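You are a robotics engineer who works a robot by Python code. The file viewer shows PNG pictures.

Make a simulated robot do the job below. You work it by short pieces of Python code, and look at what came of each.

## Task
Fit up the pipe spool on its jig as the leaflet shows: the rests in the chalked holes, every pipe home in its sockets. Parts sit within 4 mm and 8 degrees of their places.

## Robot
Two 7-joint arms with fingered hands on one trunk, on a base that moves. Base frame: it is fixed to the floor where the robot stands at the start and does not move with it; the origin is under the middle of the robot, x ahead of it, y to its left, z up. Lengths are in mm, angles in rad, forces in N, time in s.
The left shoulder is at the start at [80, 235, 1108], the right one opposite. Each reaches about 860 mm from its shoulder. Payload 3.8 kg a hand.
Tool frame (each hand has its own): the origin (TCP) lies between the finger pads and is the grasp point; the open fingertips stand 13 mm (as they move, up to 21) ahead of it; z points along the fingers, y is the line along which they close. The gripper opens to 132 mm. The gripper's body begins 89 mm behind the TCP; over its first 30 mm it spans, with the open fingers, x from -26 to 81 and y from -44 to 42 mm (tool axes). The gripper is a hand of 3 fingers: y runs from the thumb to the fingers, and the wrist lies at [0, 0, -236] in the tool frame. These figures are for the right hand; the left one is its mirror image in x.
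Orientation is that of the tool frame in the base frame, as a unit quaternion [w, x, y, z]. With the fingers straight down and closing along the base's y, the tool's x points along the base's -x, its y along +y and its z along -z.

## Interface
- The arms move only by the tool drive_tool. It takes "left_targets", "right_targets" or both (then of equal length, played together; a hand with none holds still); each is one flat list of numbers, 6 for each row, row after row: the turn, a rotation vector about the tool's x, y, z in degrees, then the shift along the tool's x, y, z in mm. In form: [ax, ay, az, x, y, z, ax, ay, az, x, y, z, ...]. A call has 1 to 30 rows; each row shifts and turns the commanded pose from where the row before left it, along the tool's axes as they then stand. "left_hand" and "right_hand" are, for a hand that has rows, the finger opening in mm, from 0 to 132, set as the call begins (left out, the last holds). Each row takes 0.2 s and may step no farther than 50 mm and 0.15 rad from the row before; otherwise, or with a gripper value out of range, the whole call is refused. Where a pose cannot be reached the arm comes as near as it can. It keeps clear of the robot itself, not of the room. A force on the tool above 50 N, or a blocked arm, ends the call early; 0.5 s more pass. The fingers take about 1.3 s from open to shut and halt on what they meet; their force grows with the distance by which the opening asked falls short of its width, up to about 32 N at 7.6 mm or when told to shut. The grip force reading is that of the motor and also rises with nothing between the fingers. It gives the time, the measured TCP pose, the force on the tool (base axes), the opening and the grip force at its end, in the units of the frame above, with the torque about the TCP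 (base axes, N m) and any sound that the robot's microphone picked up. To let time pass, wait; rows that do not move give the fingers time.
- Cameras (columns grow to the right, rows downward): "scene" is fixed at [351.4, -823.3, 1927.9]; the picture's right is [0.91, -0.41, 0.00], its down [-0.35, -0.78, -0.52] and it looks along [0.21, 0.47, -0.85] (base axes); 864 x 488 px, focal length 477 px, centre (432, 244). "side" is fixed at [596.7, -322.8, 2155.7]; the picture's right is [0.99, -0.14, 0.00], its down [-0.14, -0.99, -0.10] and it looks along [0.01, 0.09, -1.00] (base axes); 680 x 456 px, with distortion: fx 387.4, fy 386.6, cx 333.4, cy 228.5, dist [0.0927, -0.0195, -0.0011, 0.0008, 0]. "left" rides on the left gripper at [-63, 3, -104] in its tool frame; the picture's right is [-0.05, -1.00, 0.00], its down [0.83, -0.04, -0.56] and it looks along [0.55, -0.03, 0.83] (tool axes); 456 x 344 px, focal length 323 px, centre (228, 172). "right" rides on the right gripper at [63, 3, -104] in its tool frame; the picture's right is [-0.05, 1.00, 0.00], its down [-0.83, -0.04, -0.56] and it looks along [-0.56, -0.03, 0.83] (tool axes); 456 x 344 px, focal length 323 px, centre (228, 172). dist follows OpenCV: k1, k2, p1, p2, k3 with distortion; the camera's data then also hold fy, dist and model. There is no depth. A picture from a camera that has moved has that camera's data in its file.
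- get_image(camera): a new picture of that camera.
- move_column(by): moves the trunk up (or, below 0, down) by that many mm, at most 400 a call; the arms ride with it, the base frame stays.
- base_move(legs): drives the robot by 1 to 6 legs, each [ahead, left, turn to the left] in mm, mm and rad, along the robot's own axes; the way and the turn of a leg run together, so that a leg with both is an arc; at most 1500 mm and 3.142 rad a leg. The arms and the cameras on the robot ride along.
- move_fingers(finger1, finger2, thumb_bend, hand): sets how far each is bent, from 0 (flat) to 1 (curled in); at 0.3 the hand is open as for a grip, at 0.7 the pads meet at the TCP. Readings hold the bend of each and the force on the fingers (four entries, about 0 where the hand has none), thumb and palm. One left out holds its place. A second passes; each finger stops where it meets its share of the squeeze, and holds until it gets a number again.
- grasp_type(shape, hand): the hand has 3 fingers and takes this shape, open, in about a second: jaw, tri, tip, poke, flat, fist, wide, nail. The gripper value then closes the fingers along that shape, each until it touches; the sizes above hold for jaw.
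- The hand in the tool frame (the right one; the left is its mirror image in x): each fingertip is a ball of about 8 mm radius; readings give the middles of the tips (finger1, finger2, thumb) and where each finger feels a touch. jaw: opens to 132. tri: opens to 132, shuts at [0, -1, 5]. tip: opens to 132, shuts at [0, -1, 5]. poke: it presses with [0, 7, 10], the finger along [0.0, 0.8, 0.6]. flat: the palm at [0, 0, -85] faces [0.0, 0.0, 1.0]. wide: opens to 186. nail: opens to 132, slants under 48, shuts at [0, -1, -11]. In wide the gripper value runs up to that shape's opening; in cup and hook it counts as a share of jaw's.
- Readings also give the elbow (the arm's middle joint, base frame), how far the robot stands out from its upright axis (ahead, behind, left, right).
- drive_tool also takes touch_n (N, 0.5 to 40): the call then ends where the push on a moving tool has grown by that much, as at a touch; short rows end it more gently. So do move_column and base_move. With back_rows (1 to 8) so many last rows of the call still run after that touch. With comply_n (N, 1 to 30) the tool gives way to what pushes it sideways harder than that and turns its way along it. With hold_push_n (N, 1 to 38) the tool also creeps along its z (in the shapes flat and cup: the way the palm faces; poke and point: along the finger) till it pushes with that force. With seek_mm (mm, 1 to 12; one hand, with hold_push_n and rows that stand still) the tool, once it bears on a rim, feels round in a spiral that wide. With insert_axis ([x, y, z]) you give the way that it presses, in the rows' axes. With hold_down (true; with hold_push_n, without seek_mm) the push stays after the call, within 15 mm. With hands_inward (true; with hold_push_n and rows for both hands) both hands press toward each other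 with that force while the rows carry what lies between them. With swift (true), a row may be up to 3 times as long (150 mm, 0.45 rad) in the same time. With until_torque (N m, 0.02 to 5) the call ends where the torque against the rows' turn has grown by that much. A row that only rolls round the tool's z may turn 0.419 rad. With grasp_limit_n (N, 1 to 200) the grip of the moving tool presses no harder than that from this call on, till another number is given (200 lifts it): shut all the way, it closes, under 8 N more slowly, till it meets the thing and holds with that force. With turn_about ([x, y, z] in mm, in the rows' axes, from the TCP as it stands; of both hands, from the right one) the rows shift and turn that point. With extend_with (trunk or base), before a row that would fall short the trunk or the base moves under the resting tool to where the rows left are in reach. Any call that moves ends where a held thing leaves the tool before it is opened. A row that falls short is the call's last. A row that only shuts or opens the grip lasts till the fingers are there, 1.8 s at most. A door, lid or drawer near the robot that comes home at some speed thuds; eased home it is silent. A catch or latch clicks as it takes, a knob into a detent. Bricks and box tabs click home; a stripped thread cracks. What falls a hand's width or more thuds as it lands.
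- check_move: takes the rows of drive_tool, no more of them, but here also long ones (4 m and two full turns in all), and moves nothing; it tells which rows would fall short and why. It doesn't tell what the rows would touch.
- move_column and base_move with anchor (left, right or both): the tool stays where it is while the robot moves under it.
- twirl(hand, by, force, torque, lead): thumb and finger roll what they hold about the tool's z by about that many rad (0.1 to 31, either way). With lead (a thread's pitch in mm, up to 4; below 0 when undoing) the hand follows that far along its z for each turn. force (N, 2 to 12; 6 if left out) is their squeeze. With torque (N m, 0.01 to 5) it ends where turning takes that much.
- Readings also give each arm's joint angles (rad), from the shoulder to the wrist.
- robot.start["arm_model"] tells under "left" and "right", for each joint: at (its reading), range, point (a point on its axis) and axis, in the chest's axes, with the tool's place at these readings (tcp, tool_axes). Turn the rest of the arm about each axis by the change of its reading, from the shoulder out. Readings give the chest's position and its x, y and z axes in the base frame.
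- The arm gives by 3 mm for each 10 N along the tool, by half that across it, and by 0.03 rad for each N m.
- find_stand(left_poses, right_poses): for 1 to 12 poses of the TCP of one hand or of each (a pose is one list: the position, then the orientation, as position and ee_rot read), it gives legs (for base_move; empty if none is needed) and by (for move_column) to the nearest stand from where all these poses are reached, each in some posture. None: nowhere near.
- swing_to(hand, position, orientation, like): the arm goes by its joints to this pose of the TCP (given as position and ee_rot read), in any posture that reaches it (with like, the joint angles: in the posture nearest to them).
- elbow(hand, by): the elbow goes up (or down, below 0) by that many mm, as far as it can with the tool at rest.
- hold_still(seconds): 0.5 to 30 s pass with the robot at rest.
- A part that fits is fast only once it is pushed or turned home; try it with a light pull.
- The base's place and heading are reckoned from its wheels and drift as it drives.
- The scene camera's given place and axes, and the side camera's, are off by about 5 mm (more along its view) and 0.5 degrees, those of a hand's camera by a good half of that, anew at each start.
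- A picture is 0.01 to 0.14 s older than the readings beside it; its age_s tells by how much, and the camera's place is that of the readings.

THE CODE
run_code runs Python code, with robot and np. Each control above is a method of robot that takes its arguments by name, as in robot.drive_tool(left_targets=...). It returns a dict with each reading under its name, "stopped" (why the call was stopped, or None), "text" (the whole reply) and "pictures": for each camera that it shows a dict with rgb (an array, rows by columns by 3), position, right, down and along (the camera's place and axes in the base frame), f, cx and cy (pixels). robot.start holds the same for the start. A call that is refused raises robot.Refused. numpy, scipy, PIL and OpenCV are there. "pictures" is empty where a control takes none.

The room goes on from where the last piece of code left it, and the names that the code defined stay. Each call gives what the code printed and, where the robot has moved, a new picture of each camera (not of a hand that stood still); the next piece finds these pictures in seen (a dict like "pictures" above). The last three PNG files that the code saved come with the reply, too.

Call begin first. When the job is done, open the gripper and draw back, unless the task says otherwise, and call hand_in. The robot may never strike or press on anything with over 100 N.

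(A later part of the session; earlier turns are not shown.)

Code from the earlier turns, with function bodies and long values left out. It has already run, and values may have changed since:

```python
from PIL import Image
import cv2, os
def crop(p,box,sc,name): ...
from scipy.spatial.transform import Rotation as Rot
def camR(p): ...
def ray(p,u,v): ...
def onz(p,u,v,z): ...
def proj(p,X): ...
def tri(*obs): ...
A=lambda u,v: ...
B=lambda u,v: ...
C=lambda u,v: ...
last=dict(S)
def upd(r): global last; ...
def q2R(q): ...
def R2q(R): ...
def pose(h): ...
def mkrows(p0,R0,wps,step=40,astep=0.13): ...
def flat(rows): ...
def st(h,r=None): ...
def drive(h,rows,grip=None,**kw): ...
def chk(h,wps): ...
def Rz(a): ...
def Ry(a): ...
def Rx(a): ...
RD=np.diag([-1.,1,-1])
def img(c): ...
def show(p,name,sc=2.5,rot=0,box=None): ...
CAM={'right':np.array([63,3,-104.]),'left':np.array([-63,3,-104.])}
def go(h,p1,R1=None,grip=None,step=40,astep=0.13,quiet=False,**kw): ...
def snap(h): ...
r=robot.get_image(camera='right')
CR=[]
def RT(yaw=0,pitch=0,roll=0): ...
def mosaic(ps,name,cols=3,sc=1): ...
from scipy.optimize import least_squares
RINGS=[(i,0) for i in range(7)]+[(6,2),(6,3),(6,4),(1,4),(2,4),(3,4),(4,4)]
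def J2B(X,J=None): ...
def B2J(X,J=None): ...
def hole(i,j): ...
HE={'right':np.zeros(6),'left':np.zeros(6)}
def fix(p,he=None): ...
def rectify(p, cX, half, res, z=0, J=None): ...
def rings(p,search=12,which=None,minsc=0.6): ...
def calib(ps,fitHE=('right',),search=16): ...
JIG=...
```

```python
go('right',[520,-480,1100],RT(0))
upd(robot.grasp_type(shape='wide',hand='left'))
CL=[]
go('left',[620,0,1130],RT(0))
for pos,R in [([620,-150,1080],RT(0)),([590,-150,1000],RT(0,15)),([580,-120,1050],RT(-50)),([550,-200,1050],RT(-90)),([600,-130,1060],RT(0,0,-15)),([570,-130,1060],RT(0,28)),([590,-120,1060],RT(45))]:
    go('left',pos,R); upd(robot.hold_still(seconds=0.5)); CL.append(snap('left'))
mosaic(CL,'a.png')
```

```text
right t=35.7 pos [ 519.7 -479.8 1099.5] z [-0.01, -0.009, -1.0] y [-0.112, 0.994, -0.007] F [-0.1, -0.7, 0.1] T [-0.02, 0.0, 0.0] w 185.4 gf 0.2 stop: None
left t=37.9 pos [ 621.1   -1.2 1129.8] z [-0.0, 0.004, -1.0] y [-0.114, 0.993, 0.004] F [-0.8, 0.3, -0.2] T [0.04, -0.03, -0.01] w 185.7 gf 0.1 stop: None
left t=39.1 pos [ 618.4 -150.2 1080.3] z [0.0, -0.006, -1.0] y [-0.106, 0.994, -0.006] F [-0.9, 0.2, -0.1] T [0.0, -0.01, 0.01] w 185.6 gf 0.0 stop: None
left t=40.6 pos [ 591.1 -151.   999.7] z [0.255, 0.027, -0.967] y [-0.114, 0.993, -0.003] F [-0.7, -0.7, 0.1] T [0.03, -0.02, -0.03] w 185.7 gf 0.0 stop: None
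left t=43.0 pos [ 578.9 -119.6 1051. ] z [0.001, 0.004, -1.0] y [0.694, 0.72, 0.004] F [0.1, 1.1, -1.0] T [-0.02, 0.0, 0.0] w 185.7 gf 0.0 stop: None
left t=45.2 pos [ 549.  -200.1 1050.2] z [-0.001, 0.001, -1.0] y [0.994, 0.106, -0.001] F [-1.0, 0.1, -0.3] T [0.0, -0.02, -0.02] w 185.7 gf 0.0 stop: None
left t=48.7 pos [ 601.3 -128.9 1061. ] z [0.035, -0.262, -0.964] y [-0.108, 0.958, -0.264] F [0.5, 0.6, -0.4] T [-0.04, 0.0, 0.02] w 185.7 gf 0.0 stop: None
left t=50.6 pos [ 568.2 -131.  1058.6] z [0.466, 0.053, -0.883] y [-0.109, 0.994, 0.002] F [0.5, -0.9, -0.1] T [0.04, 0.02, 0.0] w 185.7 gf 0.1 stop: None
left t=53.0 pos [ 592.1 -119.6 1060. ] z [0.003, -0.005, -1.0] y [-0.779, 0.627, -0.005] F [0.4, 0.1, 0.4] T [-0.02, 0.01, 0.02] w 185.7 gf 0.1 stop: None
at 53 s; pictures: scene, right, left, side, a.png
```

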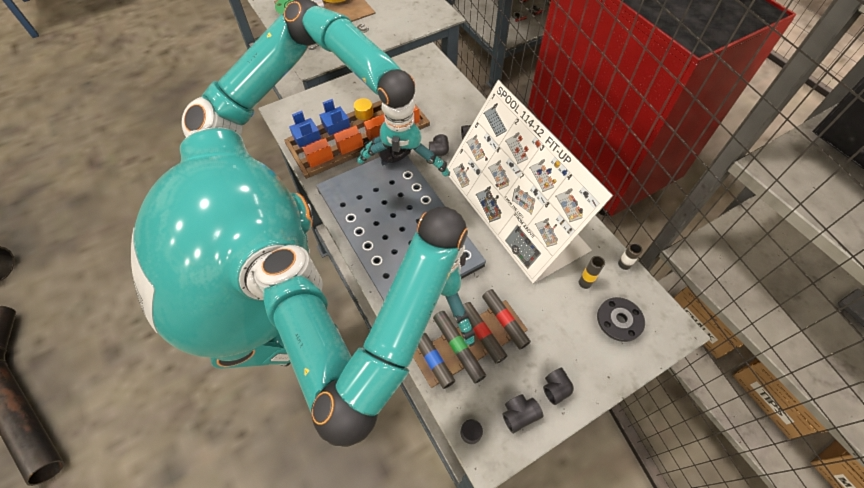

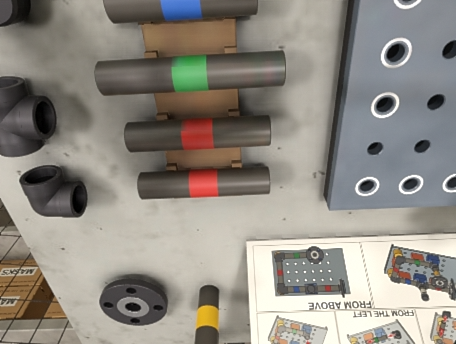

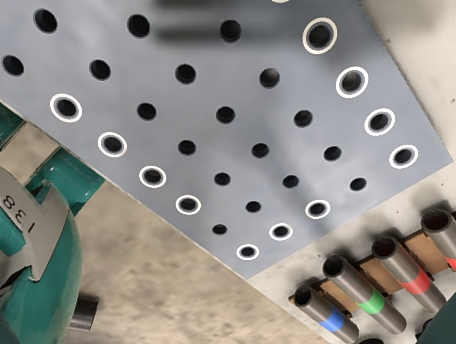

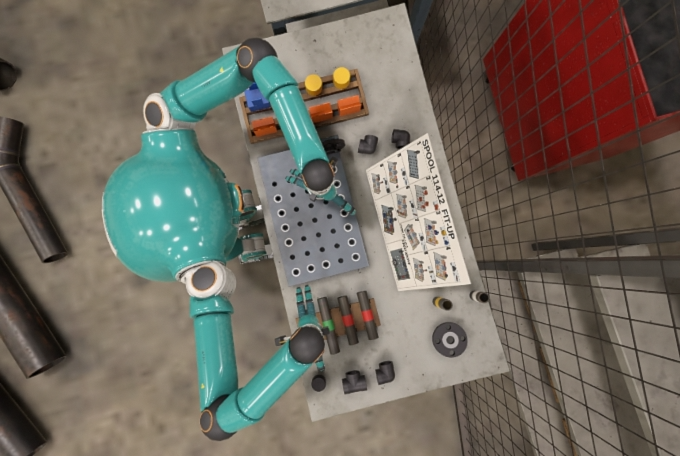

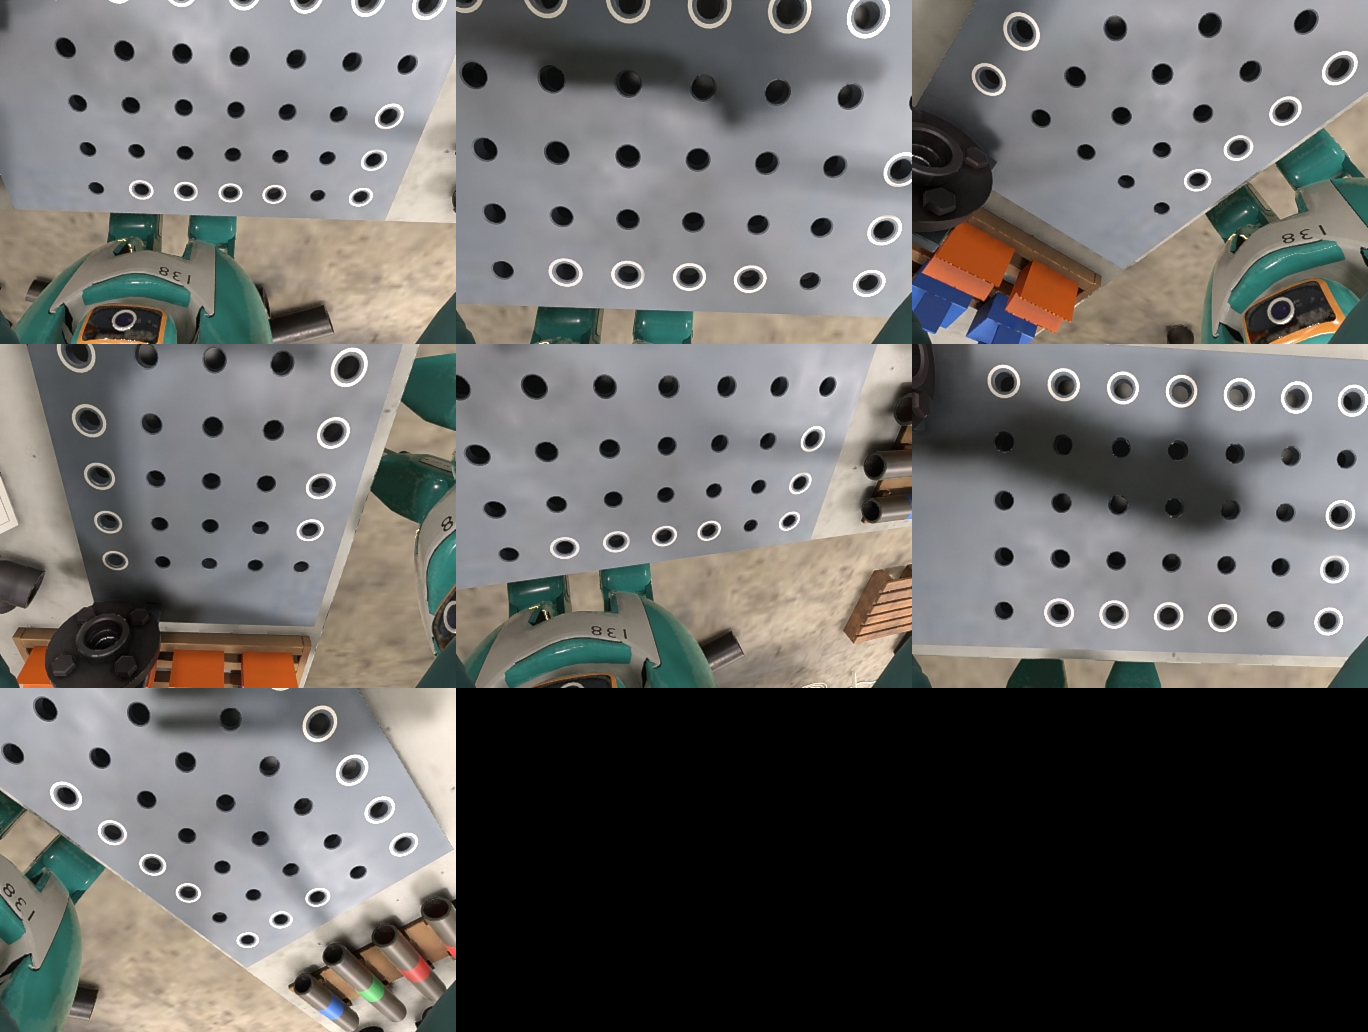

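```python
x=calib(CL,('left',)); HE['left']=x[4:10].copy()
x=calib(CL,('left',),8)
x=calib(CL+CR,('left','right'),8); JIG=x[:4].copy();HE['left']=x[4:10].copy();HE['right']=x[10:16].copy()
for p in CL+CR:
    o=rings(p,6);print(len(o),np.mean([x[3] for x in o],0),np.std([x[3] for x in o],0))
obs=[(p,rings(p,6)) for p in CL+CR]
def f(x):
    e=[]
    for p,o in obs:
        he=x[4:10] if p['h']=='left' else x[10:16]
        q=fix(p,he); q['f']=q['f']*(1+(x[17] if p['h']=='left' else x[18])/1000)
        e+=list((proj(q,J2B([hole(*a[0])*(1+x[16]/1000) for a in o],x[:4]))-np.array([a[1] for a in o])).ravel())
    return np.array(e)
s=least_squares(f,np.r_[x,0,0,0]);print(np.sqrt(np.mean(s.fun**2)),s.x, np.sqrt(np.diag(np.linalg.inv(s.jac.T@s.jac)))*0.4)
```

```text
rms px 0.30000316689414286 n 120 [639.52 -10.16 895.7    5.98  -0.74   3.09   2.35   0.13  -5.46  -4.39]
rms px 0.29991959445782024 n 120 [639.53 -10.16 895.7    5.98  -0.74   3.08   2.35   0.15  -5.45  -4.43]
rms px 0.5898880032834474 n 258 [639.12 -10.75 894.88   6.07  -0.22   2.45   2.95   1.47  -5.7   -3.07   3.14  -0.66   6.37   0.23   7.68  -8.71]
7 [-0.25  0.67  0.  ] [0.21 0.32 0.  ]
6 [-0.34  0.    0.  ] [0.03 0.15 0.  ]
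5 [-0.1   0.21  0.  ] [0.11 0.15 0.  ]
7 [-0.28  1.08  0.  ] [0.21 0.18 0.  ]
7 [-0.29  0.15  0.  ] [0.23 0.34 0.  ]
13 [0.68 0.09 0.  ] [0.18 0.17 0.  ]
11 [0.54 0.01 0.  ] [0.1  0.22 0.  ]
9 [0.25 0.21 0.  ] [0.31 0.15 0.  ]
8 [ 0.07 -0.27  0.  ] [0.23 0.11 0.  ]
12 [-0.64 -0.04  0.  ] [0.15 0.09 0.  ]
10 [-0.55 -0.01  0.  ] [0.31 0.22 0.  ]
7 [-1.94 -0.08  0.  ] [0.07 0.44 0.  ]
10 [ 0.28 -0.37  0.  ] [0.16 0.17 0.  ]
10 [ 0.61 -1.27  0.  ] [0.42 0.36 0.  ]
0.5540285431064388 [639.7   -9.42 893.91   6.06  -0.54   2.81   4.29   0.35  -6.04  -3.63   3.01  -1.32   6.35   1.31   7.38  -8.78   7.96  -8.29  -5.  ] [0.18 0.19 0.21 0.05 0.39 0.44 1.22 1.38 1.19 0.87 0.36 0.34 0.89 1.09 1.11 0.86 1.05 4.3  3.05]
at 53 s; pictures: none, as the robot has not moved
```

```python
JL=np.array([639.53,-10.16,895.7,5.98]); JR=np.array([634.83,-9.97,892.65,7.19])
HE['left']=np.array([-0.74,3.08,2.35,0.15,-5.45,-4.43]); HE['right']=np.array([0.42,-1.46,7.84,-2.43,-2.4,8.1])
JIG=JL.copy()
TV=[]
go('left',[600,50,1130],RT(0))
for pos,R in [([690,240,1030],RT(0,30)),([500,220,1030],RT(0,30)),([540,230,1010],RT(0,0)),([480,170,1010],RT(-80,0))]:
    go('left',pos,R); upd(robot.hold_still(seconds=0.5)); TV.append(snap('left'))
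mosaic(TV,'a.png',2,1.7)
```

```text
left t=55.3 pos [ 600.    50.6 1131.2] z [-0.002, -0.0, -1.0] y [-0.116, 0.993, 0.0] F [0.6, 0.0, -0.7] T [0.0, -0.01, 0.02] w 185.7 gf 0.0 stop: None
left t=56.9 pos [ 688.9  237.8 1030.5] z [0.496, 0.053, -0.867] y [-0.104, 0.995, 0.001] F [0.2, 0.3, -0.5] T [0.02, -0.03, 0.0] w 185.7 gf 0.1 stop: None
left t=61.2 pos [ 505.6  221.8 1030.9] z [0.5, 0.056, -0.864] y [-0.113, 0.994, -0.002] F [0.1, 0.2, -0.5] T [-0.02, 0.0, -0.02] w 185.7 gf 0.0 stop: None
SHORT: ['clock: 61.2', 'left hand out of reach, approached as far as the arm can: row 5 (row 5: joint 4 at its end (1 is at the shoulder); short by 5.0 mm and 0.0 rad)', "left joints allow a turn about the tool's z of: [2.443, -3.316]", 'trunk travel left (down, up): [-400.0, 81.0]', 'robot x, y, heading: [165.4, -99.3, 0.113]', 'stands out: [389.0, 280.0, 613.0, 617.0]', 'chest position: [198.7, -97.4, 1103.6]', 'chest axes: [[0.9106, 0.1026, -0.4003], [-0.112, 0.9937, 0.0], [0.3978, 0.0449, 0.9164]]']
left t=63.2 pos [ 539.   231.1 1009.5] z [0.004, -0.002, -1.0] y [-0.106, 0.994, -0.002] F [-0.3, 0.2, -0.1] T [0.02, 0.01, 0.03] w 185.7 gf 0.1 stop: None
left t=66.2 pos [ 480.2  170.1 1007.7] z [0.001, 0.002, -1.0] y [0.959, 0.283, 0.002] F [0.1, 0.0, -0.2] T [0.0, -0.02, 0.0] w 185.7 gf 0.0 stop: None
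at 67 s; pictures: scene, left, side, a.png
```

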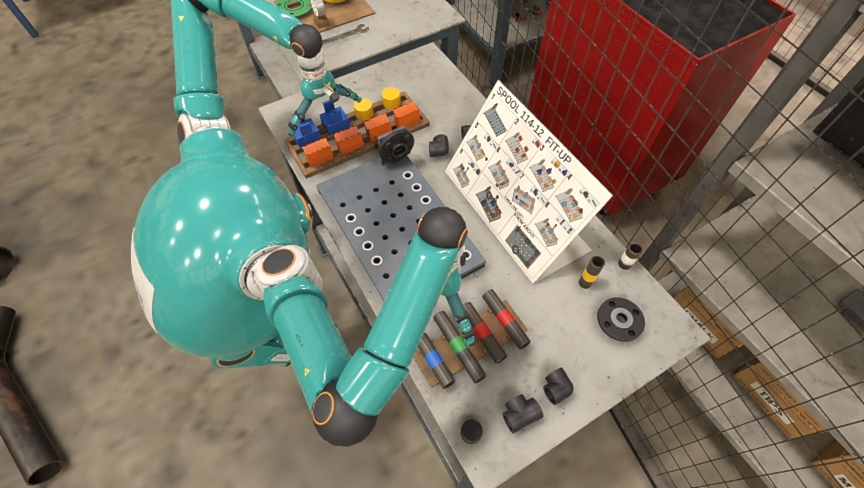

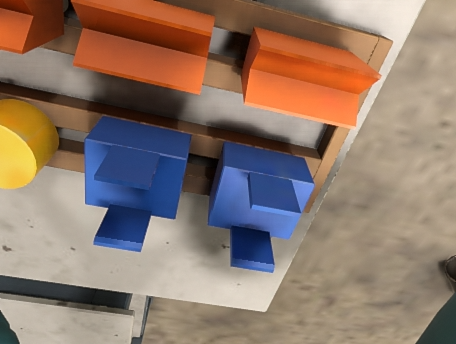

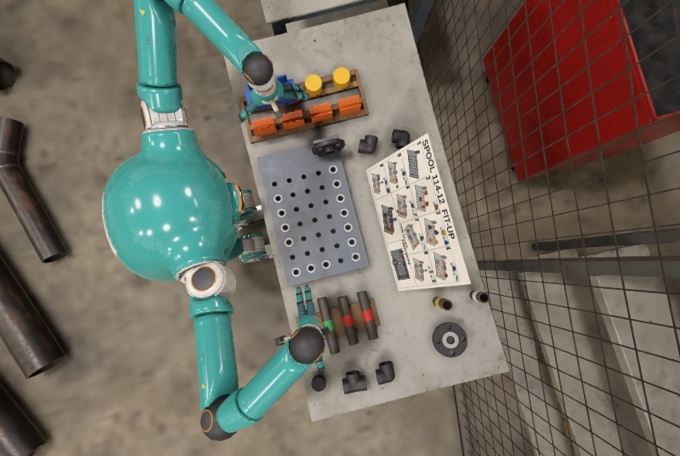

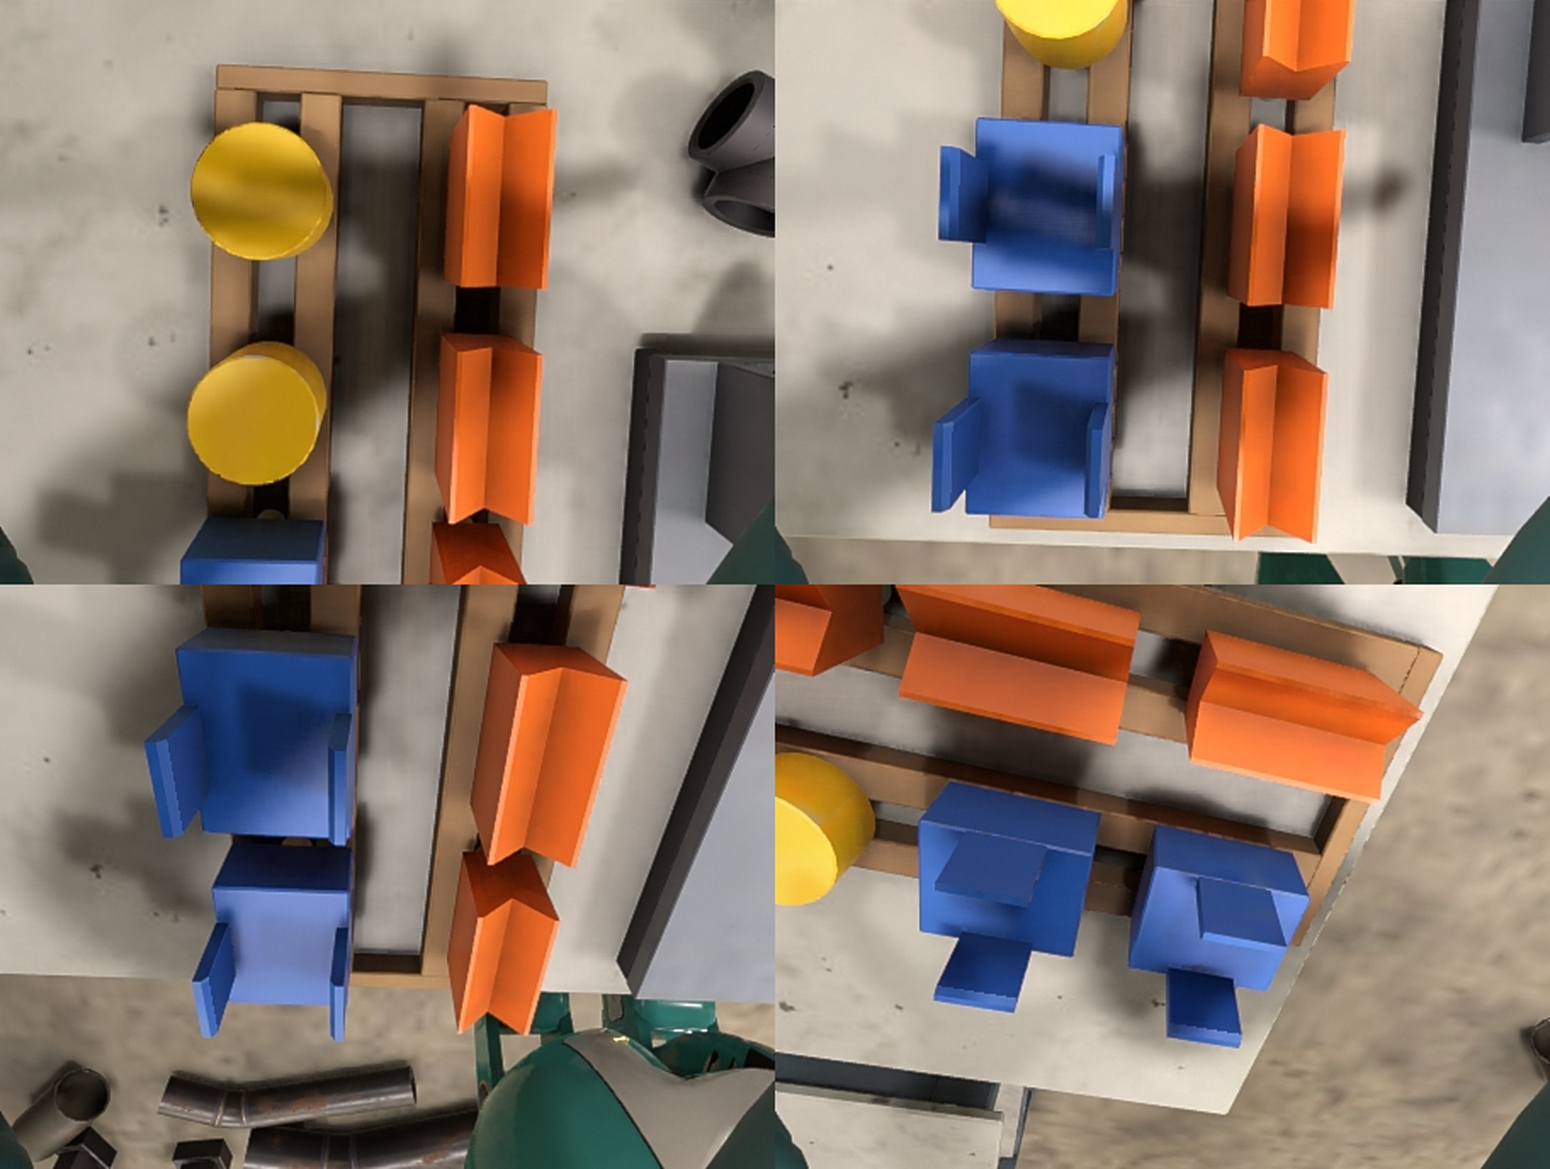

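```python
def M(ps,cols,sc):
    def f(u,v):
        c=int(u/sc//456);r=int(v/sc//344); return (fix(ps[r*cols+c]),u/sc-456*c,v/sc-344*r)
    return f
m=M(TV,2,1.7)
def T(n,*pts):
    X,e=tri(*[m(*p) for p in pts]);print(n,B2J(X),e);return B2J(X)
T('o2 FL',(1258,125),(522,675),(900,695));T('o2 FR',(1345,131),(627,680));T('o2 NR',(1333,308),(576,866),(1139,614));T('o2 NL',(1247,305),(487,863),(1115,745))
T('o2 VF',(1292,133),(560,668),(913,632));T('o2 VN',(1282,303),(527,850),(1128,682))
T('o1 NL',(1238,541),(458,1033),(1379,803));T('o1 NR',(1316,542),(530,1034),(1423,715));T('o1 FL',(1241,367),(478,915),(1193,765));T('o1 FR',(1328,372),(559,920))
T('b2 FL',(976,118),(177,647),(920,932));T('b2 FR',(1121,126),(350,655),(919,821));T('b2 NL',(972,288),(201,831),(1074,955));T('b2 NR',(1115,295),(1089,855))
T('b2 ch F',(941,147),(145,741),(935,999));T('b2 ch N',(938,239),(163,838),(1016,1011))
T('b2 bot FR',(358,636),(946,782));T('tray corner',(1440,652),(440,985))
T('o3 NL',(448,523),(1262,70),(816,675))
```

```text
o2 FL [-56.91 206.74  37.36] [0.5, 1.1, 1.3]
o2 FR [-57.44 173.39  38.76] [0.2, 0.2]
o2 NR [-128.24  168.71   32.04] [1.8, 3.7, 4.1]
o2 NL [-127.52  207.06   37.74] [0.2, 1.3, 1.5]
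o2 VF [-56.49 190.13  24.29] [0.5, 1.8, 1.6]
o2 VN [-127.46  189.07   25.71] [1.1, 1.4, 1.5]
o1 NL [-224.27  205.89   38.58] [0.8, 1.7, 1.3]
o1 NR [-223.24  172.56   39.28] [0.5, 0.6, 0.7]
o1 FL [-153.79  207.52   37.22] [1.0, 0.6, 0.6]
o1 FR [-152.48  174.4    41.47] [0.4, 0.4]
b2 FL [-57.26 320.61  22.11] [0.5, 0.9, 1.2]
b2 FR [-56.95 261.86  21.95] [0.3, 1.3, 1.1]
b2 NL [-127.89  321.48   19.89] [0.3, 2.0, 1.8]
b2 NR [-126.1   260.49   23.35] [1.2, 1.2]
b2 ch F [-76.32 321.01  59.51] [0.3, 1.3, 1.6]
b2 ch N [-108.62  320.94   59.88] [0.5, 1.7, 1.8]
b2 bot FR [-56.73 260.58 -12.78] [1.2, 1.2]
tray corner [-294.62  180.67  -81.63] [20.8, 20.8]
o3 NL [-32.78 207.13  35.97] [2.0, 2.4, 3.1]
at 67 s; pictures: none, as the robot has not moved
```

```python
def RJ(yaw=0,pitch=0,roll=0): return Rz(JIG[3])@Ry(-pitch)@Rx(roll)@Rz(yaw)@RD
def perr(h,p1,R1):
    p,R=pose(h); return np.array(p1)-p, Rot.from_matrix(R1@R.T).as_rotvec()
def fine(h,p1,R1,n=3,tol=0.35,atol=0.003,grip=None,**kw):
    r=None
    for i in range(n):
        e,a=perr(h,p1,R1)
        if np.linalg.norm(e)<tol and np.linalg.norm(a)<atol and (i or grip is None):break
        r=go(h,p1,R1,grip=grip,quiet=True,**kw)
        if r['stopped']:print('STOP',r['stopped']);break
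    e,a=perr(h,p1,R1); sj(h,r); print('   err',e,np.degrees(a))
    return r
def sj(h,r=None):
    p,R=pose(h);Rj=Rz(JIG[3]).T
    print(h,'t=%.1f'%last['clock'],'J',B2J(p),'z',np.round(Rj@R[:,2],3).tolist(),'y',np.round(Rj@R[:,1],3).tolist(),'Fj',np.round(Rj@np.array(last[h+'_contact_force']),1),'Tj',np.round(Rj@np.array(last[h+'_wrist_torque']),2),'w',last[h+'_grip_width'],'gf',last[h+'_finger_force'],'stop:',(r or {}).get('stopped'))
def gj(h,X,R=None,**kw):
    r=go(h,J2B(X),R,quiet=True,**kw); sj(h,r); return r
def extra(r): print([l for l in r['text'].split('\n') if not (l.startswith('left_') or l.startswith('right_') or l.split(':')[0] in ('clock','trunk travel left (down, up)','robot x, y, heading','stands out','chest position','chest axes'))])
gj('left',[-92.3,190,130],RJ(0))
upd(robot.grasp_type(shape='jaw',hand='left'))
fine('left',J2B([-92.3,190,85]),RJ(0),grip=56)
upd(robot.hold_still(seconds=0.5))
p=snap('left'); print(last['left_fingertips'])
def overlay(p,segs,name,sc=2.5,rot=0,box=None,pts=(),col=(0,255,255)):
    q=fix(p); im=cv2.resize(p['rgb'],None,fx=sc,fy=sc,interpolation=cv2.INTER_CUBIC)
    for s in segs:
        s=np.array(s,float)
        if ((s-q['position'])@q['along']<5).any():continue
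        uv=proj(q,s)*sc-0.5
        cv2.polylines(im,[np.round(uv*16).astype(np.int32)],False,col,1,cv2.LINE_AA,4)
    for X in pts:
        uv=proj(q,X)[0]*sc-0.5; cv2.circle(im,(int(round(uv[0])),int(round(uv[1]))),3,(255,0,255),-1)
    im=Image.fromarray(im)
    if box: im=im.crop([int(b*sc) for b in box])
    if rot: im=im.rotate(rot,expand=True)
    if name: im.save(name)
    return np.array(im)
def vrest(L=35,W=17,H=51,D=14,F=2):
    prof=[(-W,0),(-W,H),(-W+F,H),(0,H-D),(W-F,H),(W,H),(W,0),(-W,0)]
    s=[[(x,y,z) for y,z in prof] for x in(-L,L)]+[[(-L,y,z),(L,y,z)] for y,z in prof[:-1]]
    return [np.array(a,float) for a in s]
def place(segs,X,R=np.eye(3)): return [J2B(s@R.T+np.array(X)) for s in segs]
overlay(p,place(vrest(),[-92.3,190,-12.8]),'a.png')
```

```text
left t=69.2 J [-90.15 188.78 130.5 ] z [-0.002, 0.002, -1.0] y [0.0, 1.0, 0.002] Fj [-0.  -0.4 -0.5] Tj [0.01 0.01 0.02] w 185.7 gf 0.0 stop: None
left t=72.5 J [-90.74 190.85  86.4 ] z [0.001, -0.01, -1.0] y [0.002, 1.0, -0.01] Fj [-0.5 -0.2 -0.1] Tj [ 0.01 -0.03  0.01] w 55.2 gf 0.1 stop: None
   err [-1.46 -1.01 -1.4 ] [0.57 0.14 0.14]
[[-12.3, 36.4, 4.9], [11.5, 35.8, 5.7], [0.7, -36.9, 4.0]]
at 73 s; pictures: scene, left, side, a.png
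```

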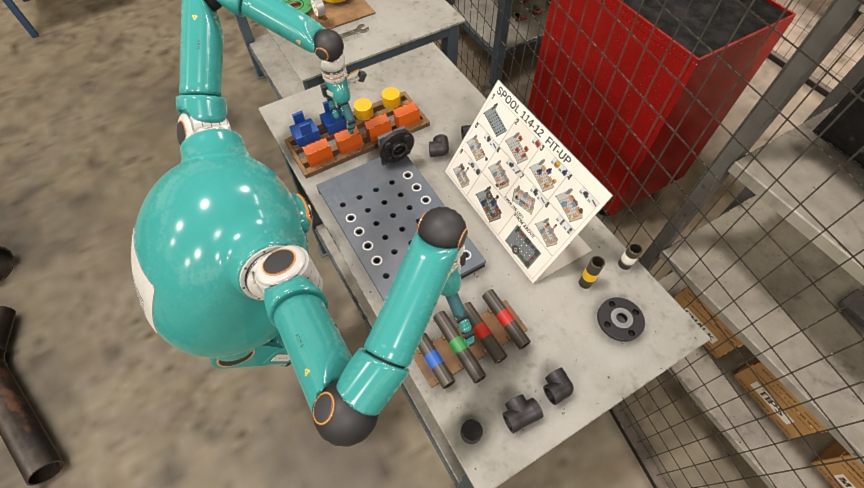

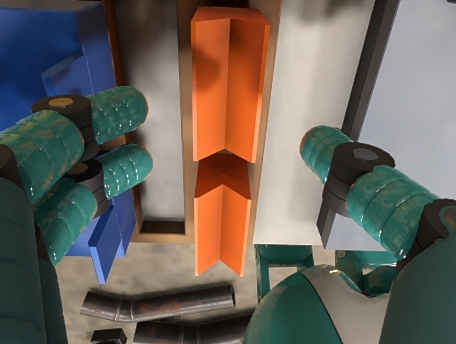

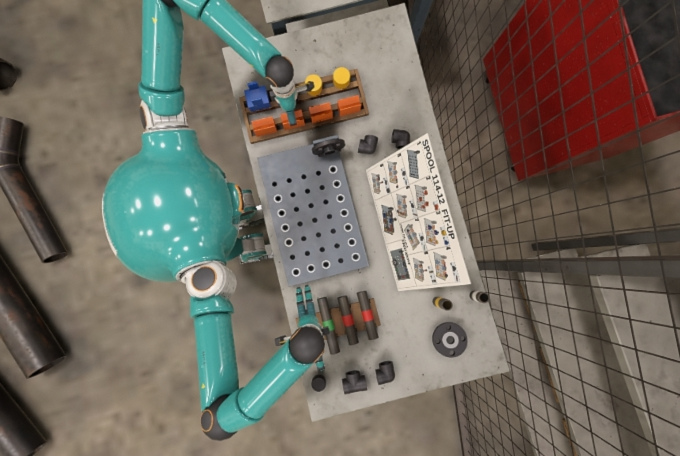

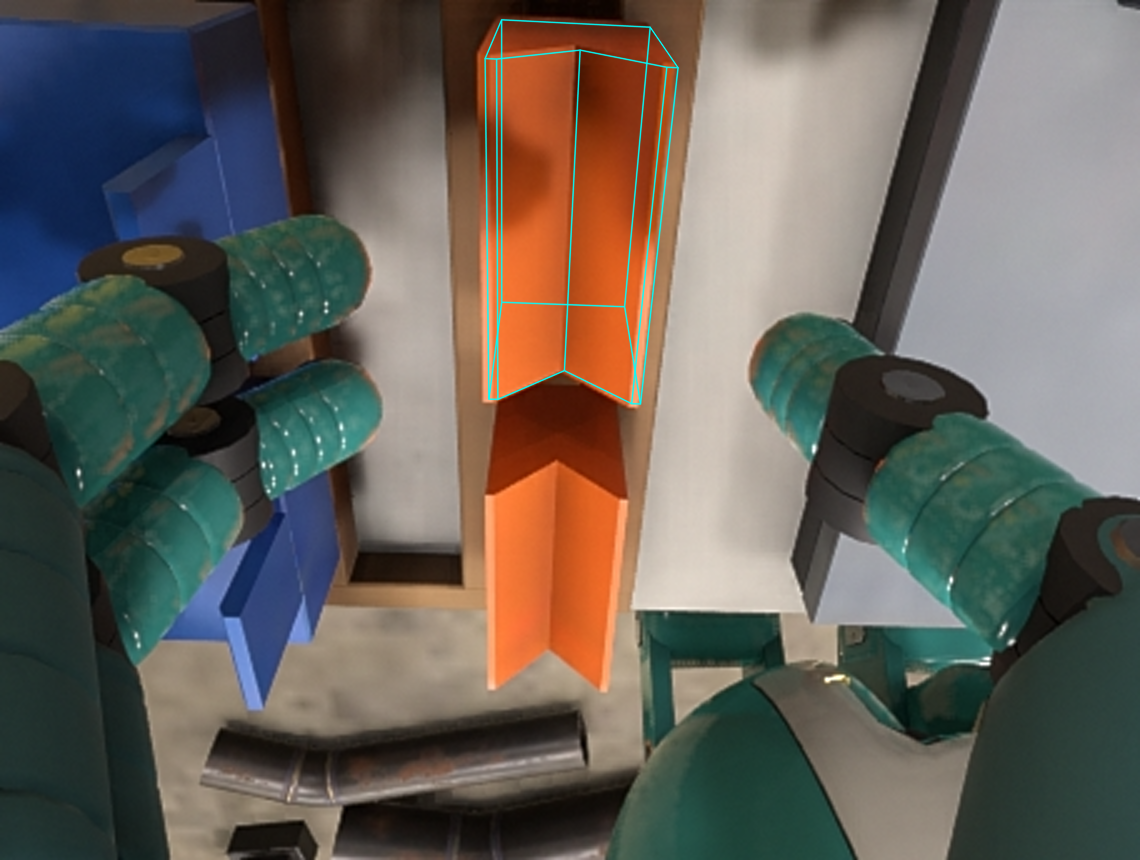

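```python
def ontool(p,u,v,ax,val):
    o,d=ray(fix(p),u,v); o=p['tR'].T@(o-p['tp']); d=p['tR'].T@d
    return o+d*(val-o[ax])/d[ax]
print('knuckle f',ontool(p,153/2.5,257/2.5,0,-21),'edge',ontool(p,78/2.5,268/2.5,0,-21),'tip',ontool(p,325/2.5,265/2.5,0,-12.3))
print('knuckle t',ontool(p,912/2.5,383/2.5,0,-9),'edge',ontool(p,985/2.5,405/2.5,0,-9),'2nd',ontool(p,1135/2.5,545/2.5,0,-10))
for i in range(5):
    e,a=perr('left',J2B([-92.3,190.6,85]),RJ(0))
    r=go('left',J2B([-92.3,190.6,85]),RJ(0),quiet=True)
    e2,a2=perr('left',J2B([-92.3,190.6,85]),RJ(0)); 
    upd(robot.hold_still(seconds=0.5));e3,a3=perr('left',J2B([-92.3,190.6,85]),RJ(0))
    print(e,np.degrees(a),'->',e2,np.degrees(a2),'->',e3,np.degrees(a3),last['left_joint angles'])
```

```text
knuckle f [-21.    50.02 -16.49] edge [-21.    56.59 -20.5 ] tip [-12.3   36.25   3.89]
knuckle t [ -9.   -42.32 -17.78] edge [ -9.   -49.65 -22.5 ] 2nd [-10.   -52.13 -48.79]
[-1.42 -0.31 -1.3 ] [0.45 0.14 0.14] -> [-0.32 -1.61  0.  ] [-0.1  -0.23  0.02] -> [-0.72 -1.41 -0.3 ] [ 0.01 -0.23  0.02] [-0.173, 2.435, 0.754, 2.087, -0.942, 1.211, -0.665]
[-0.72 -1.41 -0.3 ] [ 0.01 -0.23  0.02] -> [0.68 1.49 0.  ] [ 0.01 -0.23  0.02] -> [ 0.58  1.49 -0.1 ] [ 0.01 -0.23  0.02] [-0.171, 2.438, 0.754, 2.091, -0.941, 1.208, -0.66]
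[ 0.58  1.49 -0.1 ] [ 0.01 -0.23  0.02] -> [-0.12  0.19 -0.1 ] [ 0.01 -0.23  0.02] -> [-0.02  0.19 -0.2 ] [ 0.01 -0.23  0.02] [-0.173, 2.435, 0.752, 2.089, -0.942, 1.208, -0.665]
[-0.02  0.19 -0.2 ] [ 0.01 -0.23  0.02] -> [-0.02  0.39 -0.1 ] [-0.25  0.45  0.02] -> [-0.12  0.19 -0.2 ] [-0.37  0.55  0.02] [-0.166, 2.433, 0.75, 2.1, -0.955, 1.203, -0.653]
[-0.12  0.19 -0.2 ] [-0.37  0.55  0.02] -> [-1.12 -1.41  0.3 ] [ 0.23 -0.1  -0.09] -> [-0.82 -1.21  0.4 ] [ 0.23 -0.1  -0.09] [-0.175, 2.431, 0.752, 2.086, -0.939, 1.21, -0.672]
at 78 s; pictures: scene, side
```

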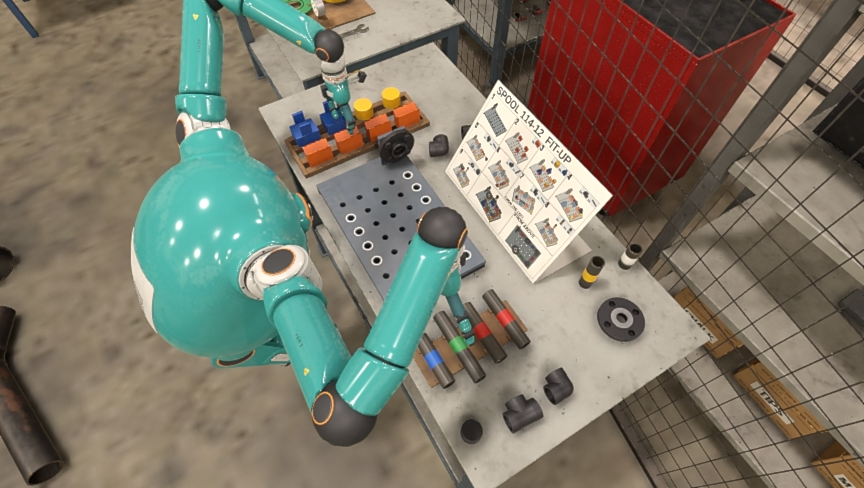

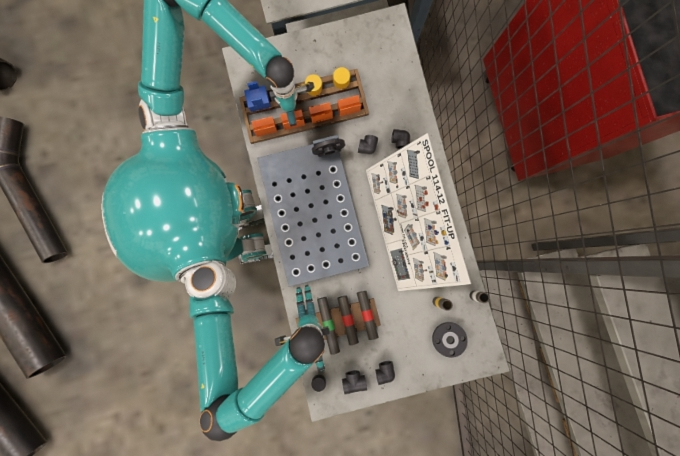

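```python
def shift(h,d,step=40,grip=None,rot=None,**kw):
    # d in base axes; orientation left as commanded
    p,R=pose(h); d=np.array(d,float)
    R1=R if rot is None else Rot.from_rotvec(rot).as_matrix()@R
    return drive(h,mkrows(p,R,[(p+d,R1)],step),grip,**kw)
def sh(h,dj,**kw):
    r=shift(h,Rz(JIG[3])@np.array(dj,float),**kw); sj(h,r); return r
def fine(h,p1,R1,n=4,tol=0.5,atol=0.55,grip=None,quiet=False,**kw):
    r=None
    for i in range(n):
        e,a=perr(h,p1,R1)
        big=np.linalg.norm(e)>4 or np.degrees(np.linalg.norm(a))>1.5
        ab=np.degrees(np.linalg.norm(a))>atol
        if np.linalg.norm(e)<tol and not ab and (i or grip is None):break
        r=shift(h,e*(1 if big else 0.7),rot=(a if big else (a*0.7 if ab else None)),grip=grip,**kw)
        if r['stopped']:print('STOP',r['stopped']);break
        if 'out of reach' in r['text']: extra(r);break
    e,a=perr(h,p1,R1)
    if not quiet: sj(h,r); print('   err',e,np.degrees(a))
    return r
def grip(h,w,**kw):
    r=upd(robot.drive_tool(**{h+'_targets':[0.]*6,h+'_hand':float(w)},**kw)); sj(h,r); print('   tips',last[h+'_fingertips'],last[h+'_finger forces']); return r
def still(t=0.5): return upd(robot.hold_still(seconds=t))
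grip('left',50)
fine('left',J2B([-92,190.6,50]),RJ(0))
sh('left',[0,0,-28],step=10,touch_n=8)
grip('left',0)
still()
G0=snap('left')
sh('left',[0,0,40],step=10)
sh('left',[0,0,70]); still(); sj('left')
G1=snap('left'); print(last['left_fingertips'])
mosaic([G0,G1],'a.png',2,1.7)
```

```text
left t=78.6 J [-91.35 191.72  84.5 ] z [-0.002, -0.004, -1.0] y [-0.002, 1.0, -0.004] Fj [ 0.4 -0.1  0.3] Tj [-0.03 -0.04  0.01] w 44.4 gf 0.0 stop: None
   tips [[-12.1, 28.6, 4.5], [12.2, 28.4, 4.1], [-0.4, -28.5, 2.9]] [0.0, 0.0, 0.1, 0.0, 0.0, 0.0]
left t=81.2 J [-92.13 189.09  49.3 ] z [-0.002, 0.0, -1.0] y [-0.002, 1.0, 0.0] Fj [ 0.3  0.7 -0.5] Tj [ 0.01 -0.03  0.01] w 50.3 gf 0.0 stop: None
   err [-0.03  1.52  0.7 ] [ 0.01 -0.11 -0.09]
left t=82.8 J [-91.25 189.8   21.3 ] z [0.0, 0.0, -1.0] y [-0.004, 1.0, 0.0] Fj [-0.8 -0.  -0.1] Tj [-0.01 -0.03  0.01] w 50.5 gf 0.0 stop: None
left t=84.5 J [-91.28 189.5   20.8 ] z [-0.002, 0.0, -1.0] y [-0.002, 1.0, 0.0] Fj [ 0.   0.4 -0.2] Tj [ 0.01 -0.03 -0.01] w 29.1 gf 31.6 stop: None
   tips [[-11.7, 20.9, 4.3], [11.9, 22.7, 5.3], [0.4, -21.7, 3.1]] [15.2, 15.1, 0.1, 0.0, 30.8, 0.0]
left t=86.3 J [-91.14 189.89  61.2 ] z [0.0, 0.0, -1.0] y [-0.004, 1.0, 0.0] Fj [ 0.4  0.6 -3. ] Tj [0.02 0.03 0.02] w 29.0 gf 32.2 stop: None
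left t=87.2 J [-93.08 190.59 130.8 ] z [0.0, 0.0, -1.0] y [-0.002, 1.0, 0.0] Fj [-0.3 -0.4 -3.9] Tj [-0.   -0.01 -0.03] w 29.0 gf 32.2 stop: None
left t=87.7 J [-92.97 190.68 130.3 ] z [-0.002, 0.0, -1.0] y [-0.002, 1.0, 0.0] Fj [-0.5  0.4 -4.2] Tj [ 0.01 -0.01  0.04] w 29.0 gf 32.3 stop: None
[[-11.7, 20.9, 4.3], [11.9, 22.7, 5.3], [0.4, -21.7, 3.1]]
at 88 s; pictures: scene, left, side, a.png
```

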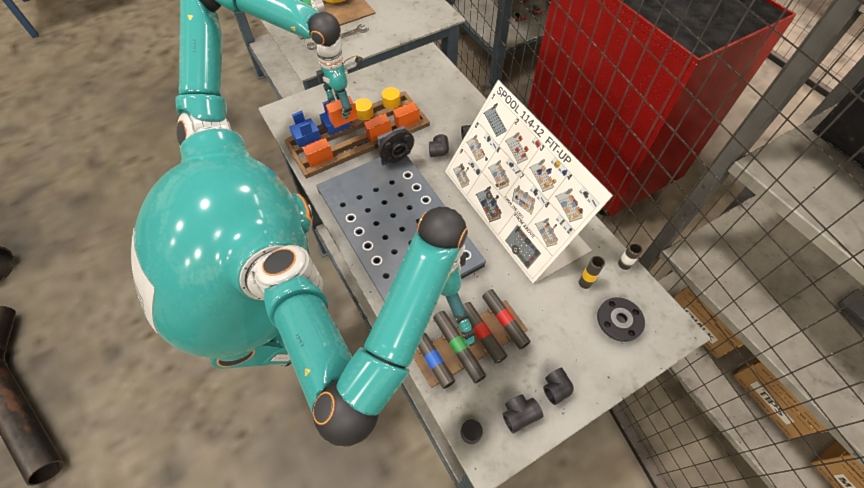

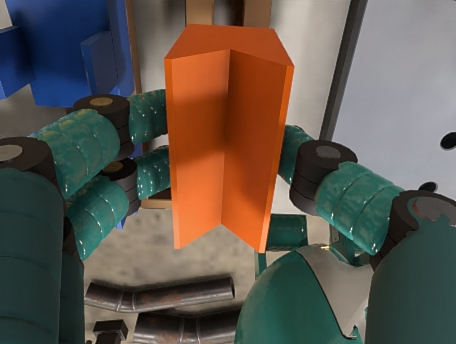

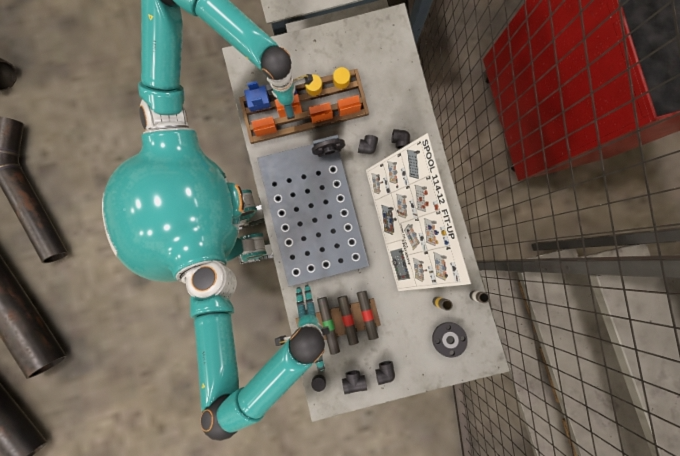

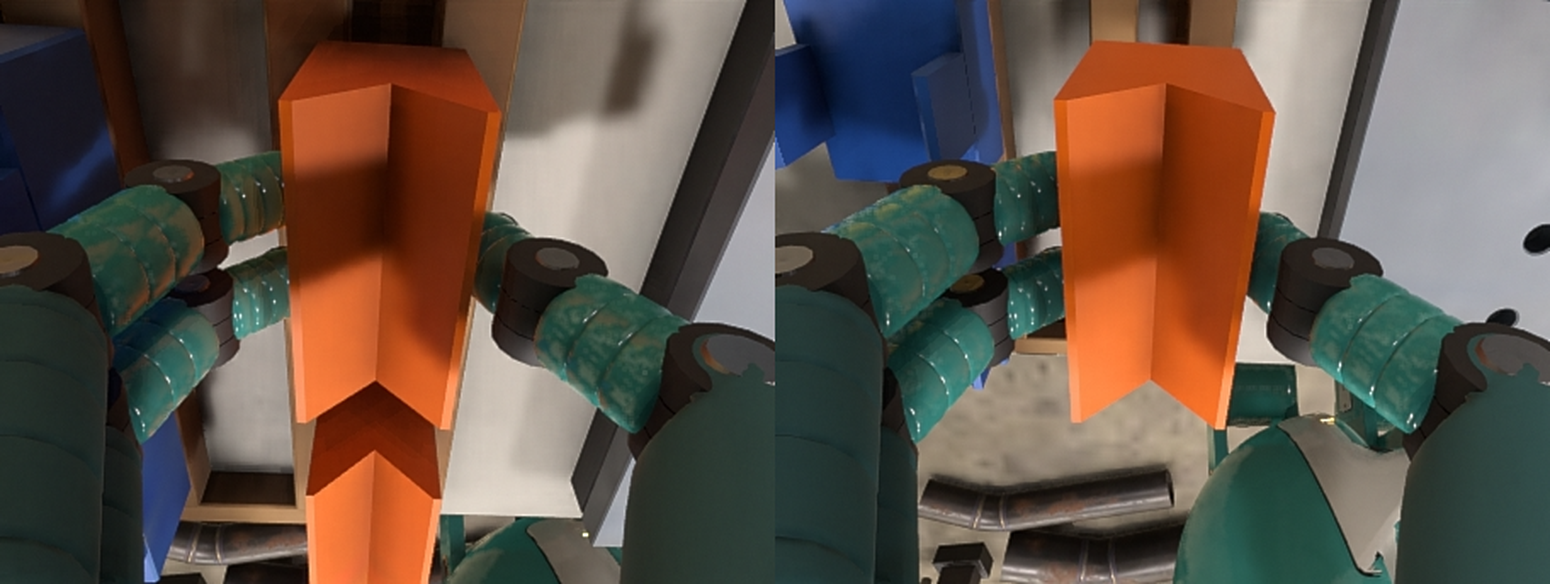

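```python
gj('left',[-92,190,200],RJ(0))
gj('left',[0,-40,200],RJ(-90))
gj('left',[0,-40,130],RJ(-90))
def camto(h,camJ,R):
    return J2B(camJ)-R@CAM[h]
Ro=Rz(JIG[3]+65)@Ry(-48)@RD
tp=camto('right',[-135,-330,95],Ro); print(B2J(tp))
chk('right',[(tp+[0,0,80],Ro),(tp,Ro)])
```

```text
left t=88.5 J [-92.13 189.09 200.6 ] z [-0.002, 0.0, -1.0] y [-0.002, 1.0, 0.0] Fj [ 0.3  0.4 -2.6] Tj [0.01 0.02 0.03] w 29.0 gf 31.7 stop: None
SHORT: ['clock: 90.1', 'left hand out of reach, approached as far as the arm can: row 5 (row 5: joint 2 at its end (1 is at the shoulder); short by 20.0 mm and 0.122 rad)', "left joints allow a turn about the tool's z of: [1.92, -4.014]", 'trunk travel left (down, up): [-402.0, 80.0]', 'robot x, y, heading: [165.4, -99.3, 0.113]', 'stands out: [502.0, 280.0, 476.0, 617.0]', 'chest position: [198.5, -97.1, 1102.0]', 'chest axes: [[0.9106, 0.1027, -0.4002], [-0.1121, 0.9937, 0.0], [0.3977, 0.0448, 0.9164]]']
left t=90.1 J [-63.08 120.89 202.6 ] z [0.012, -0.002, -1.0] y [0.457, 0.89, 0.004] Fj [ 0.1 -0.1 -3.8] Tj [-0.04  0.    0.04] w 29.0 gf 32.5 stop: None
SHORT: ['clock: 90.6', 'left hand out of reach, approached as far as the arm can: row 1 (row 1: joint 2 at its end (1 is at the shoulder); short by 20.0 mm and 0.122 rad)', "left joints allow a turn about the tool's z of: [1.92, -4.014]", 'trunk travel left (down, up): [-402.0, 80.0]', 'robot x, y, heading: [165.4, -99.3, 0.113]', 'stands out: [504.0, 280.0, 476.0, 617.0]', 'chest position: [198.7, -97.0, 1102.5]', 'chest axes: [[0.911, 0.1027, -0.3995], [-0.112, 0.9937, -0.0001], [0.397, 0.0448, 0.9167]]']
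left t=90.6 J [-61.12 120.38 201.3 ] z [0.01, -0.003, -1.0] y [0.466, 0.885, 0.002] Fj [ 0.5 -0.6 -3.2] Tj [-0.04 -0.01 -0.01] w 29.0 gf 31.8 stop: None
[ -81.8  -223.02   72.23]
every row is in reach
right fingertips at the last pose, as now bent (base frame): [[479.0, -224.0, 968.0], [484.0, -209.0, 986.0], [672.0, -285.0, 979.0]]
at 91 s; pictures: scene, left, side
```

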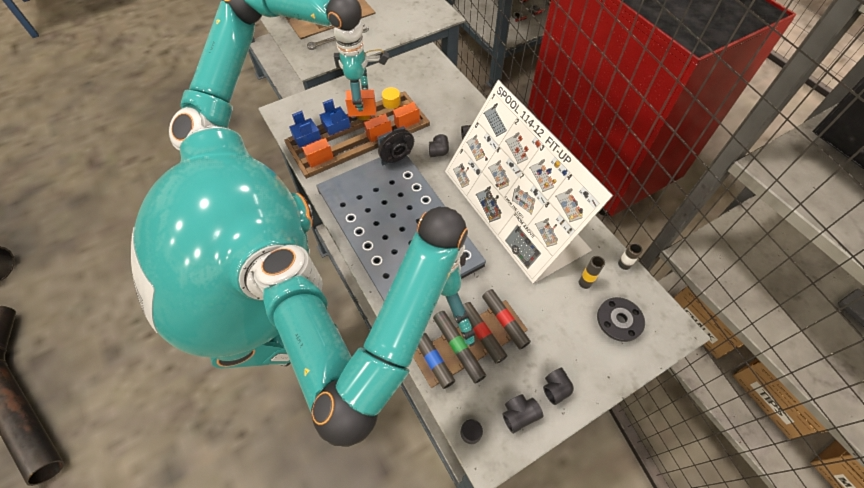

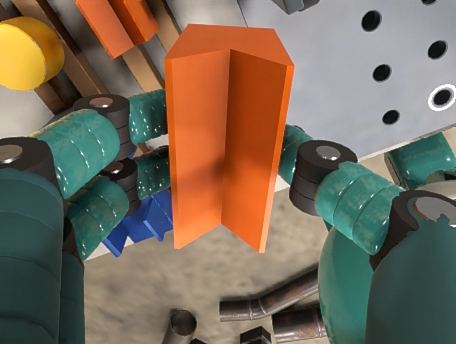

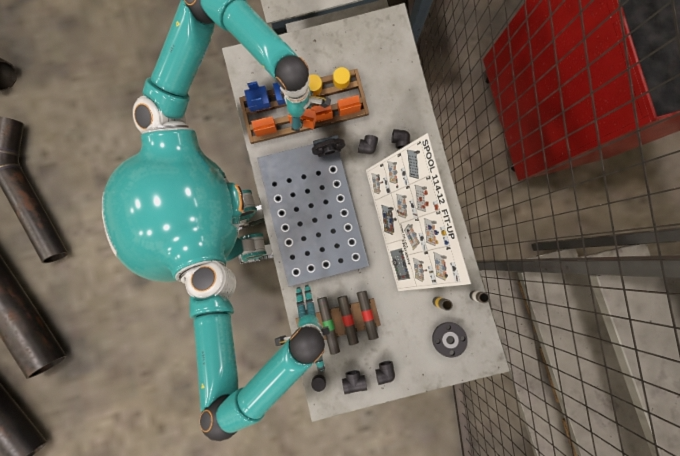

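```python
class Short(Exception):pass
def drive(h,rows,grip=None,ok=False,**kw):
    r=None
    for i in range(0,len(rows),30):
        a={h+'_targets':flat(rows[i:i+30])}
        if grip is not None:a[h+'_hand']=float(grip)
        r=upd(robot.drive_tool(**a,**kw))
        bad='out of reach' in r['text']
        if bad or (r['stopped'] and not ok):
            sj(h,r);extra(r);print(last[h+'_joint angles']);raise Short(str(r['stopped']))
        if r['stopped']:break
    return r
print(last['left_joint angles'],last['left_elbow'])
r=upd(robot.elbow(hand='left',by=-120)); extra(r); sj('left'); print(last['left_joint angles'],last['left_elbow'])
chk('left',[(J2B([0,-40,200]),RJ(-90)),(J2B([0,-40,130]),RJ(-90))])
```

```text
[-0.653, 2.562, 1.639, 1.721, -1.016, 1.721, -0.969] [382.3, 332.4, 1269.8]
['left hand out of reach, approached as far as the arm can: row 1']
left t=91.3 J [-61.2  120.59 201.3 ] z [0.01, -0.003, -1.0] y [0.466, 0.885, 0.002] Fj [-0.3  0.4 -2.8] Tj [-0.02  0.04  0.03] w 29.0 gf 32.1 stop: None
[-0.651, 2.562, 1.637, 1.721, -1.016, 1.719, -0.969] [382.3, 332.4, 1269.8]
left hand would fall short: row 1, 2 (row 1: joint 2 at its end (1 is at the shoulder); short by 171.0 mm and 1.065 rad; another posture of the arm reaches the last pose; with extend_with the robot looks for a place from which the rows are in reach)
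left fingertips at the last pose, as now bent (base frame): [[667.0, -60.0, 1021.0], [664.0, -36.0, 1021.0], [622.0, -53.0, 1023.0]]
at 91 s; pictures: scene, side
```

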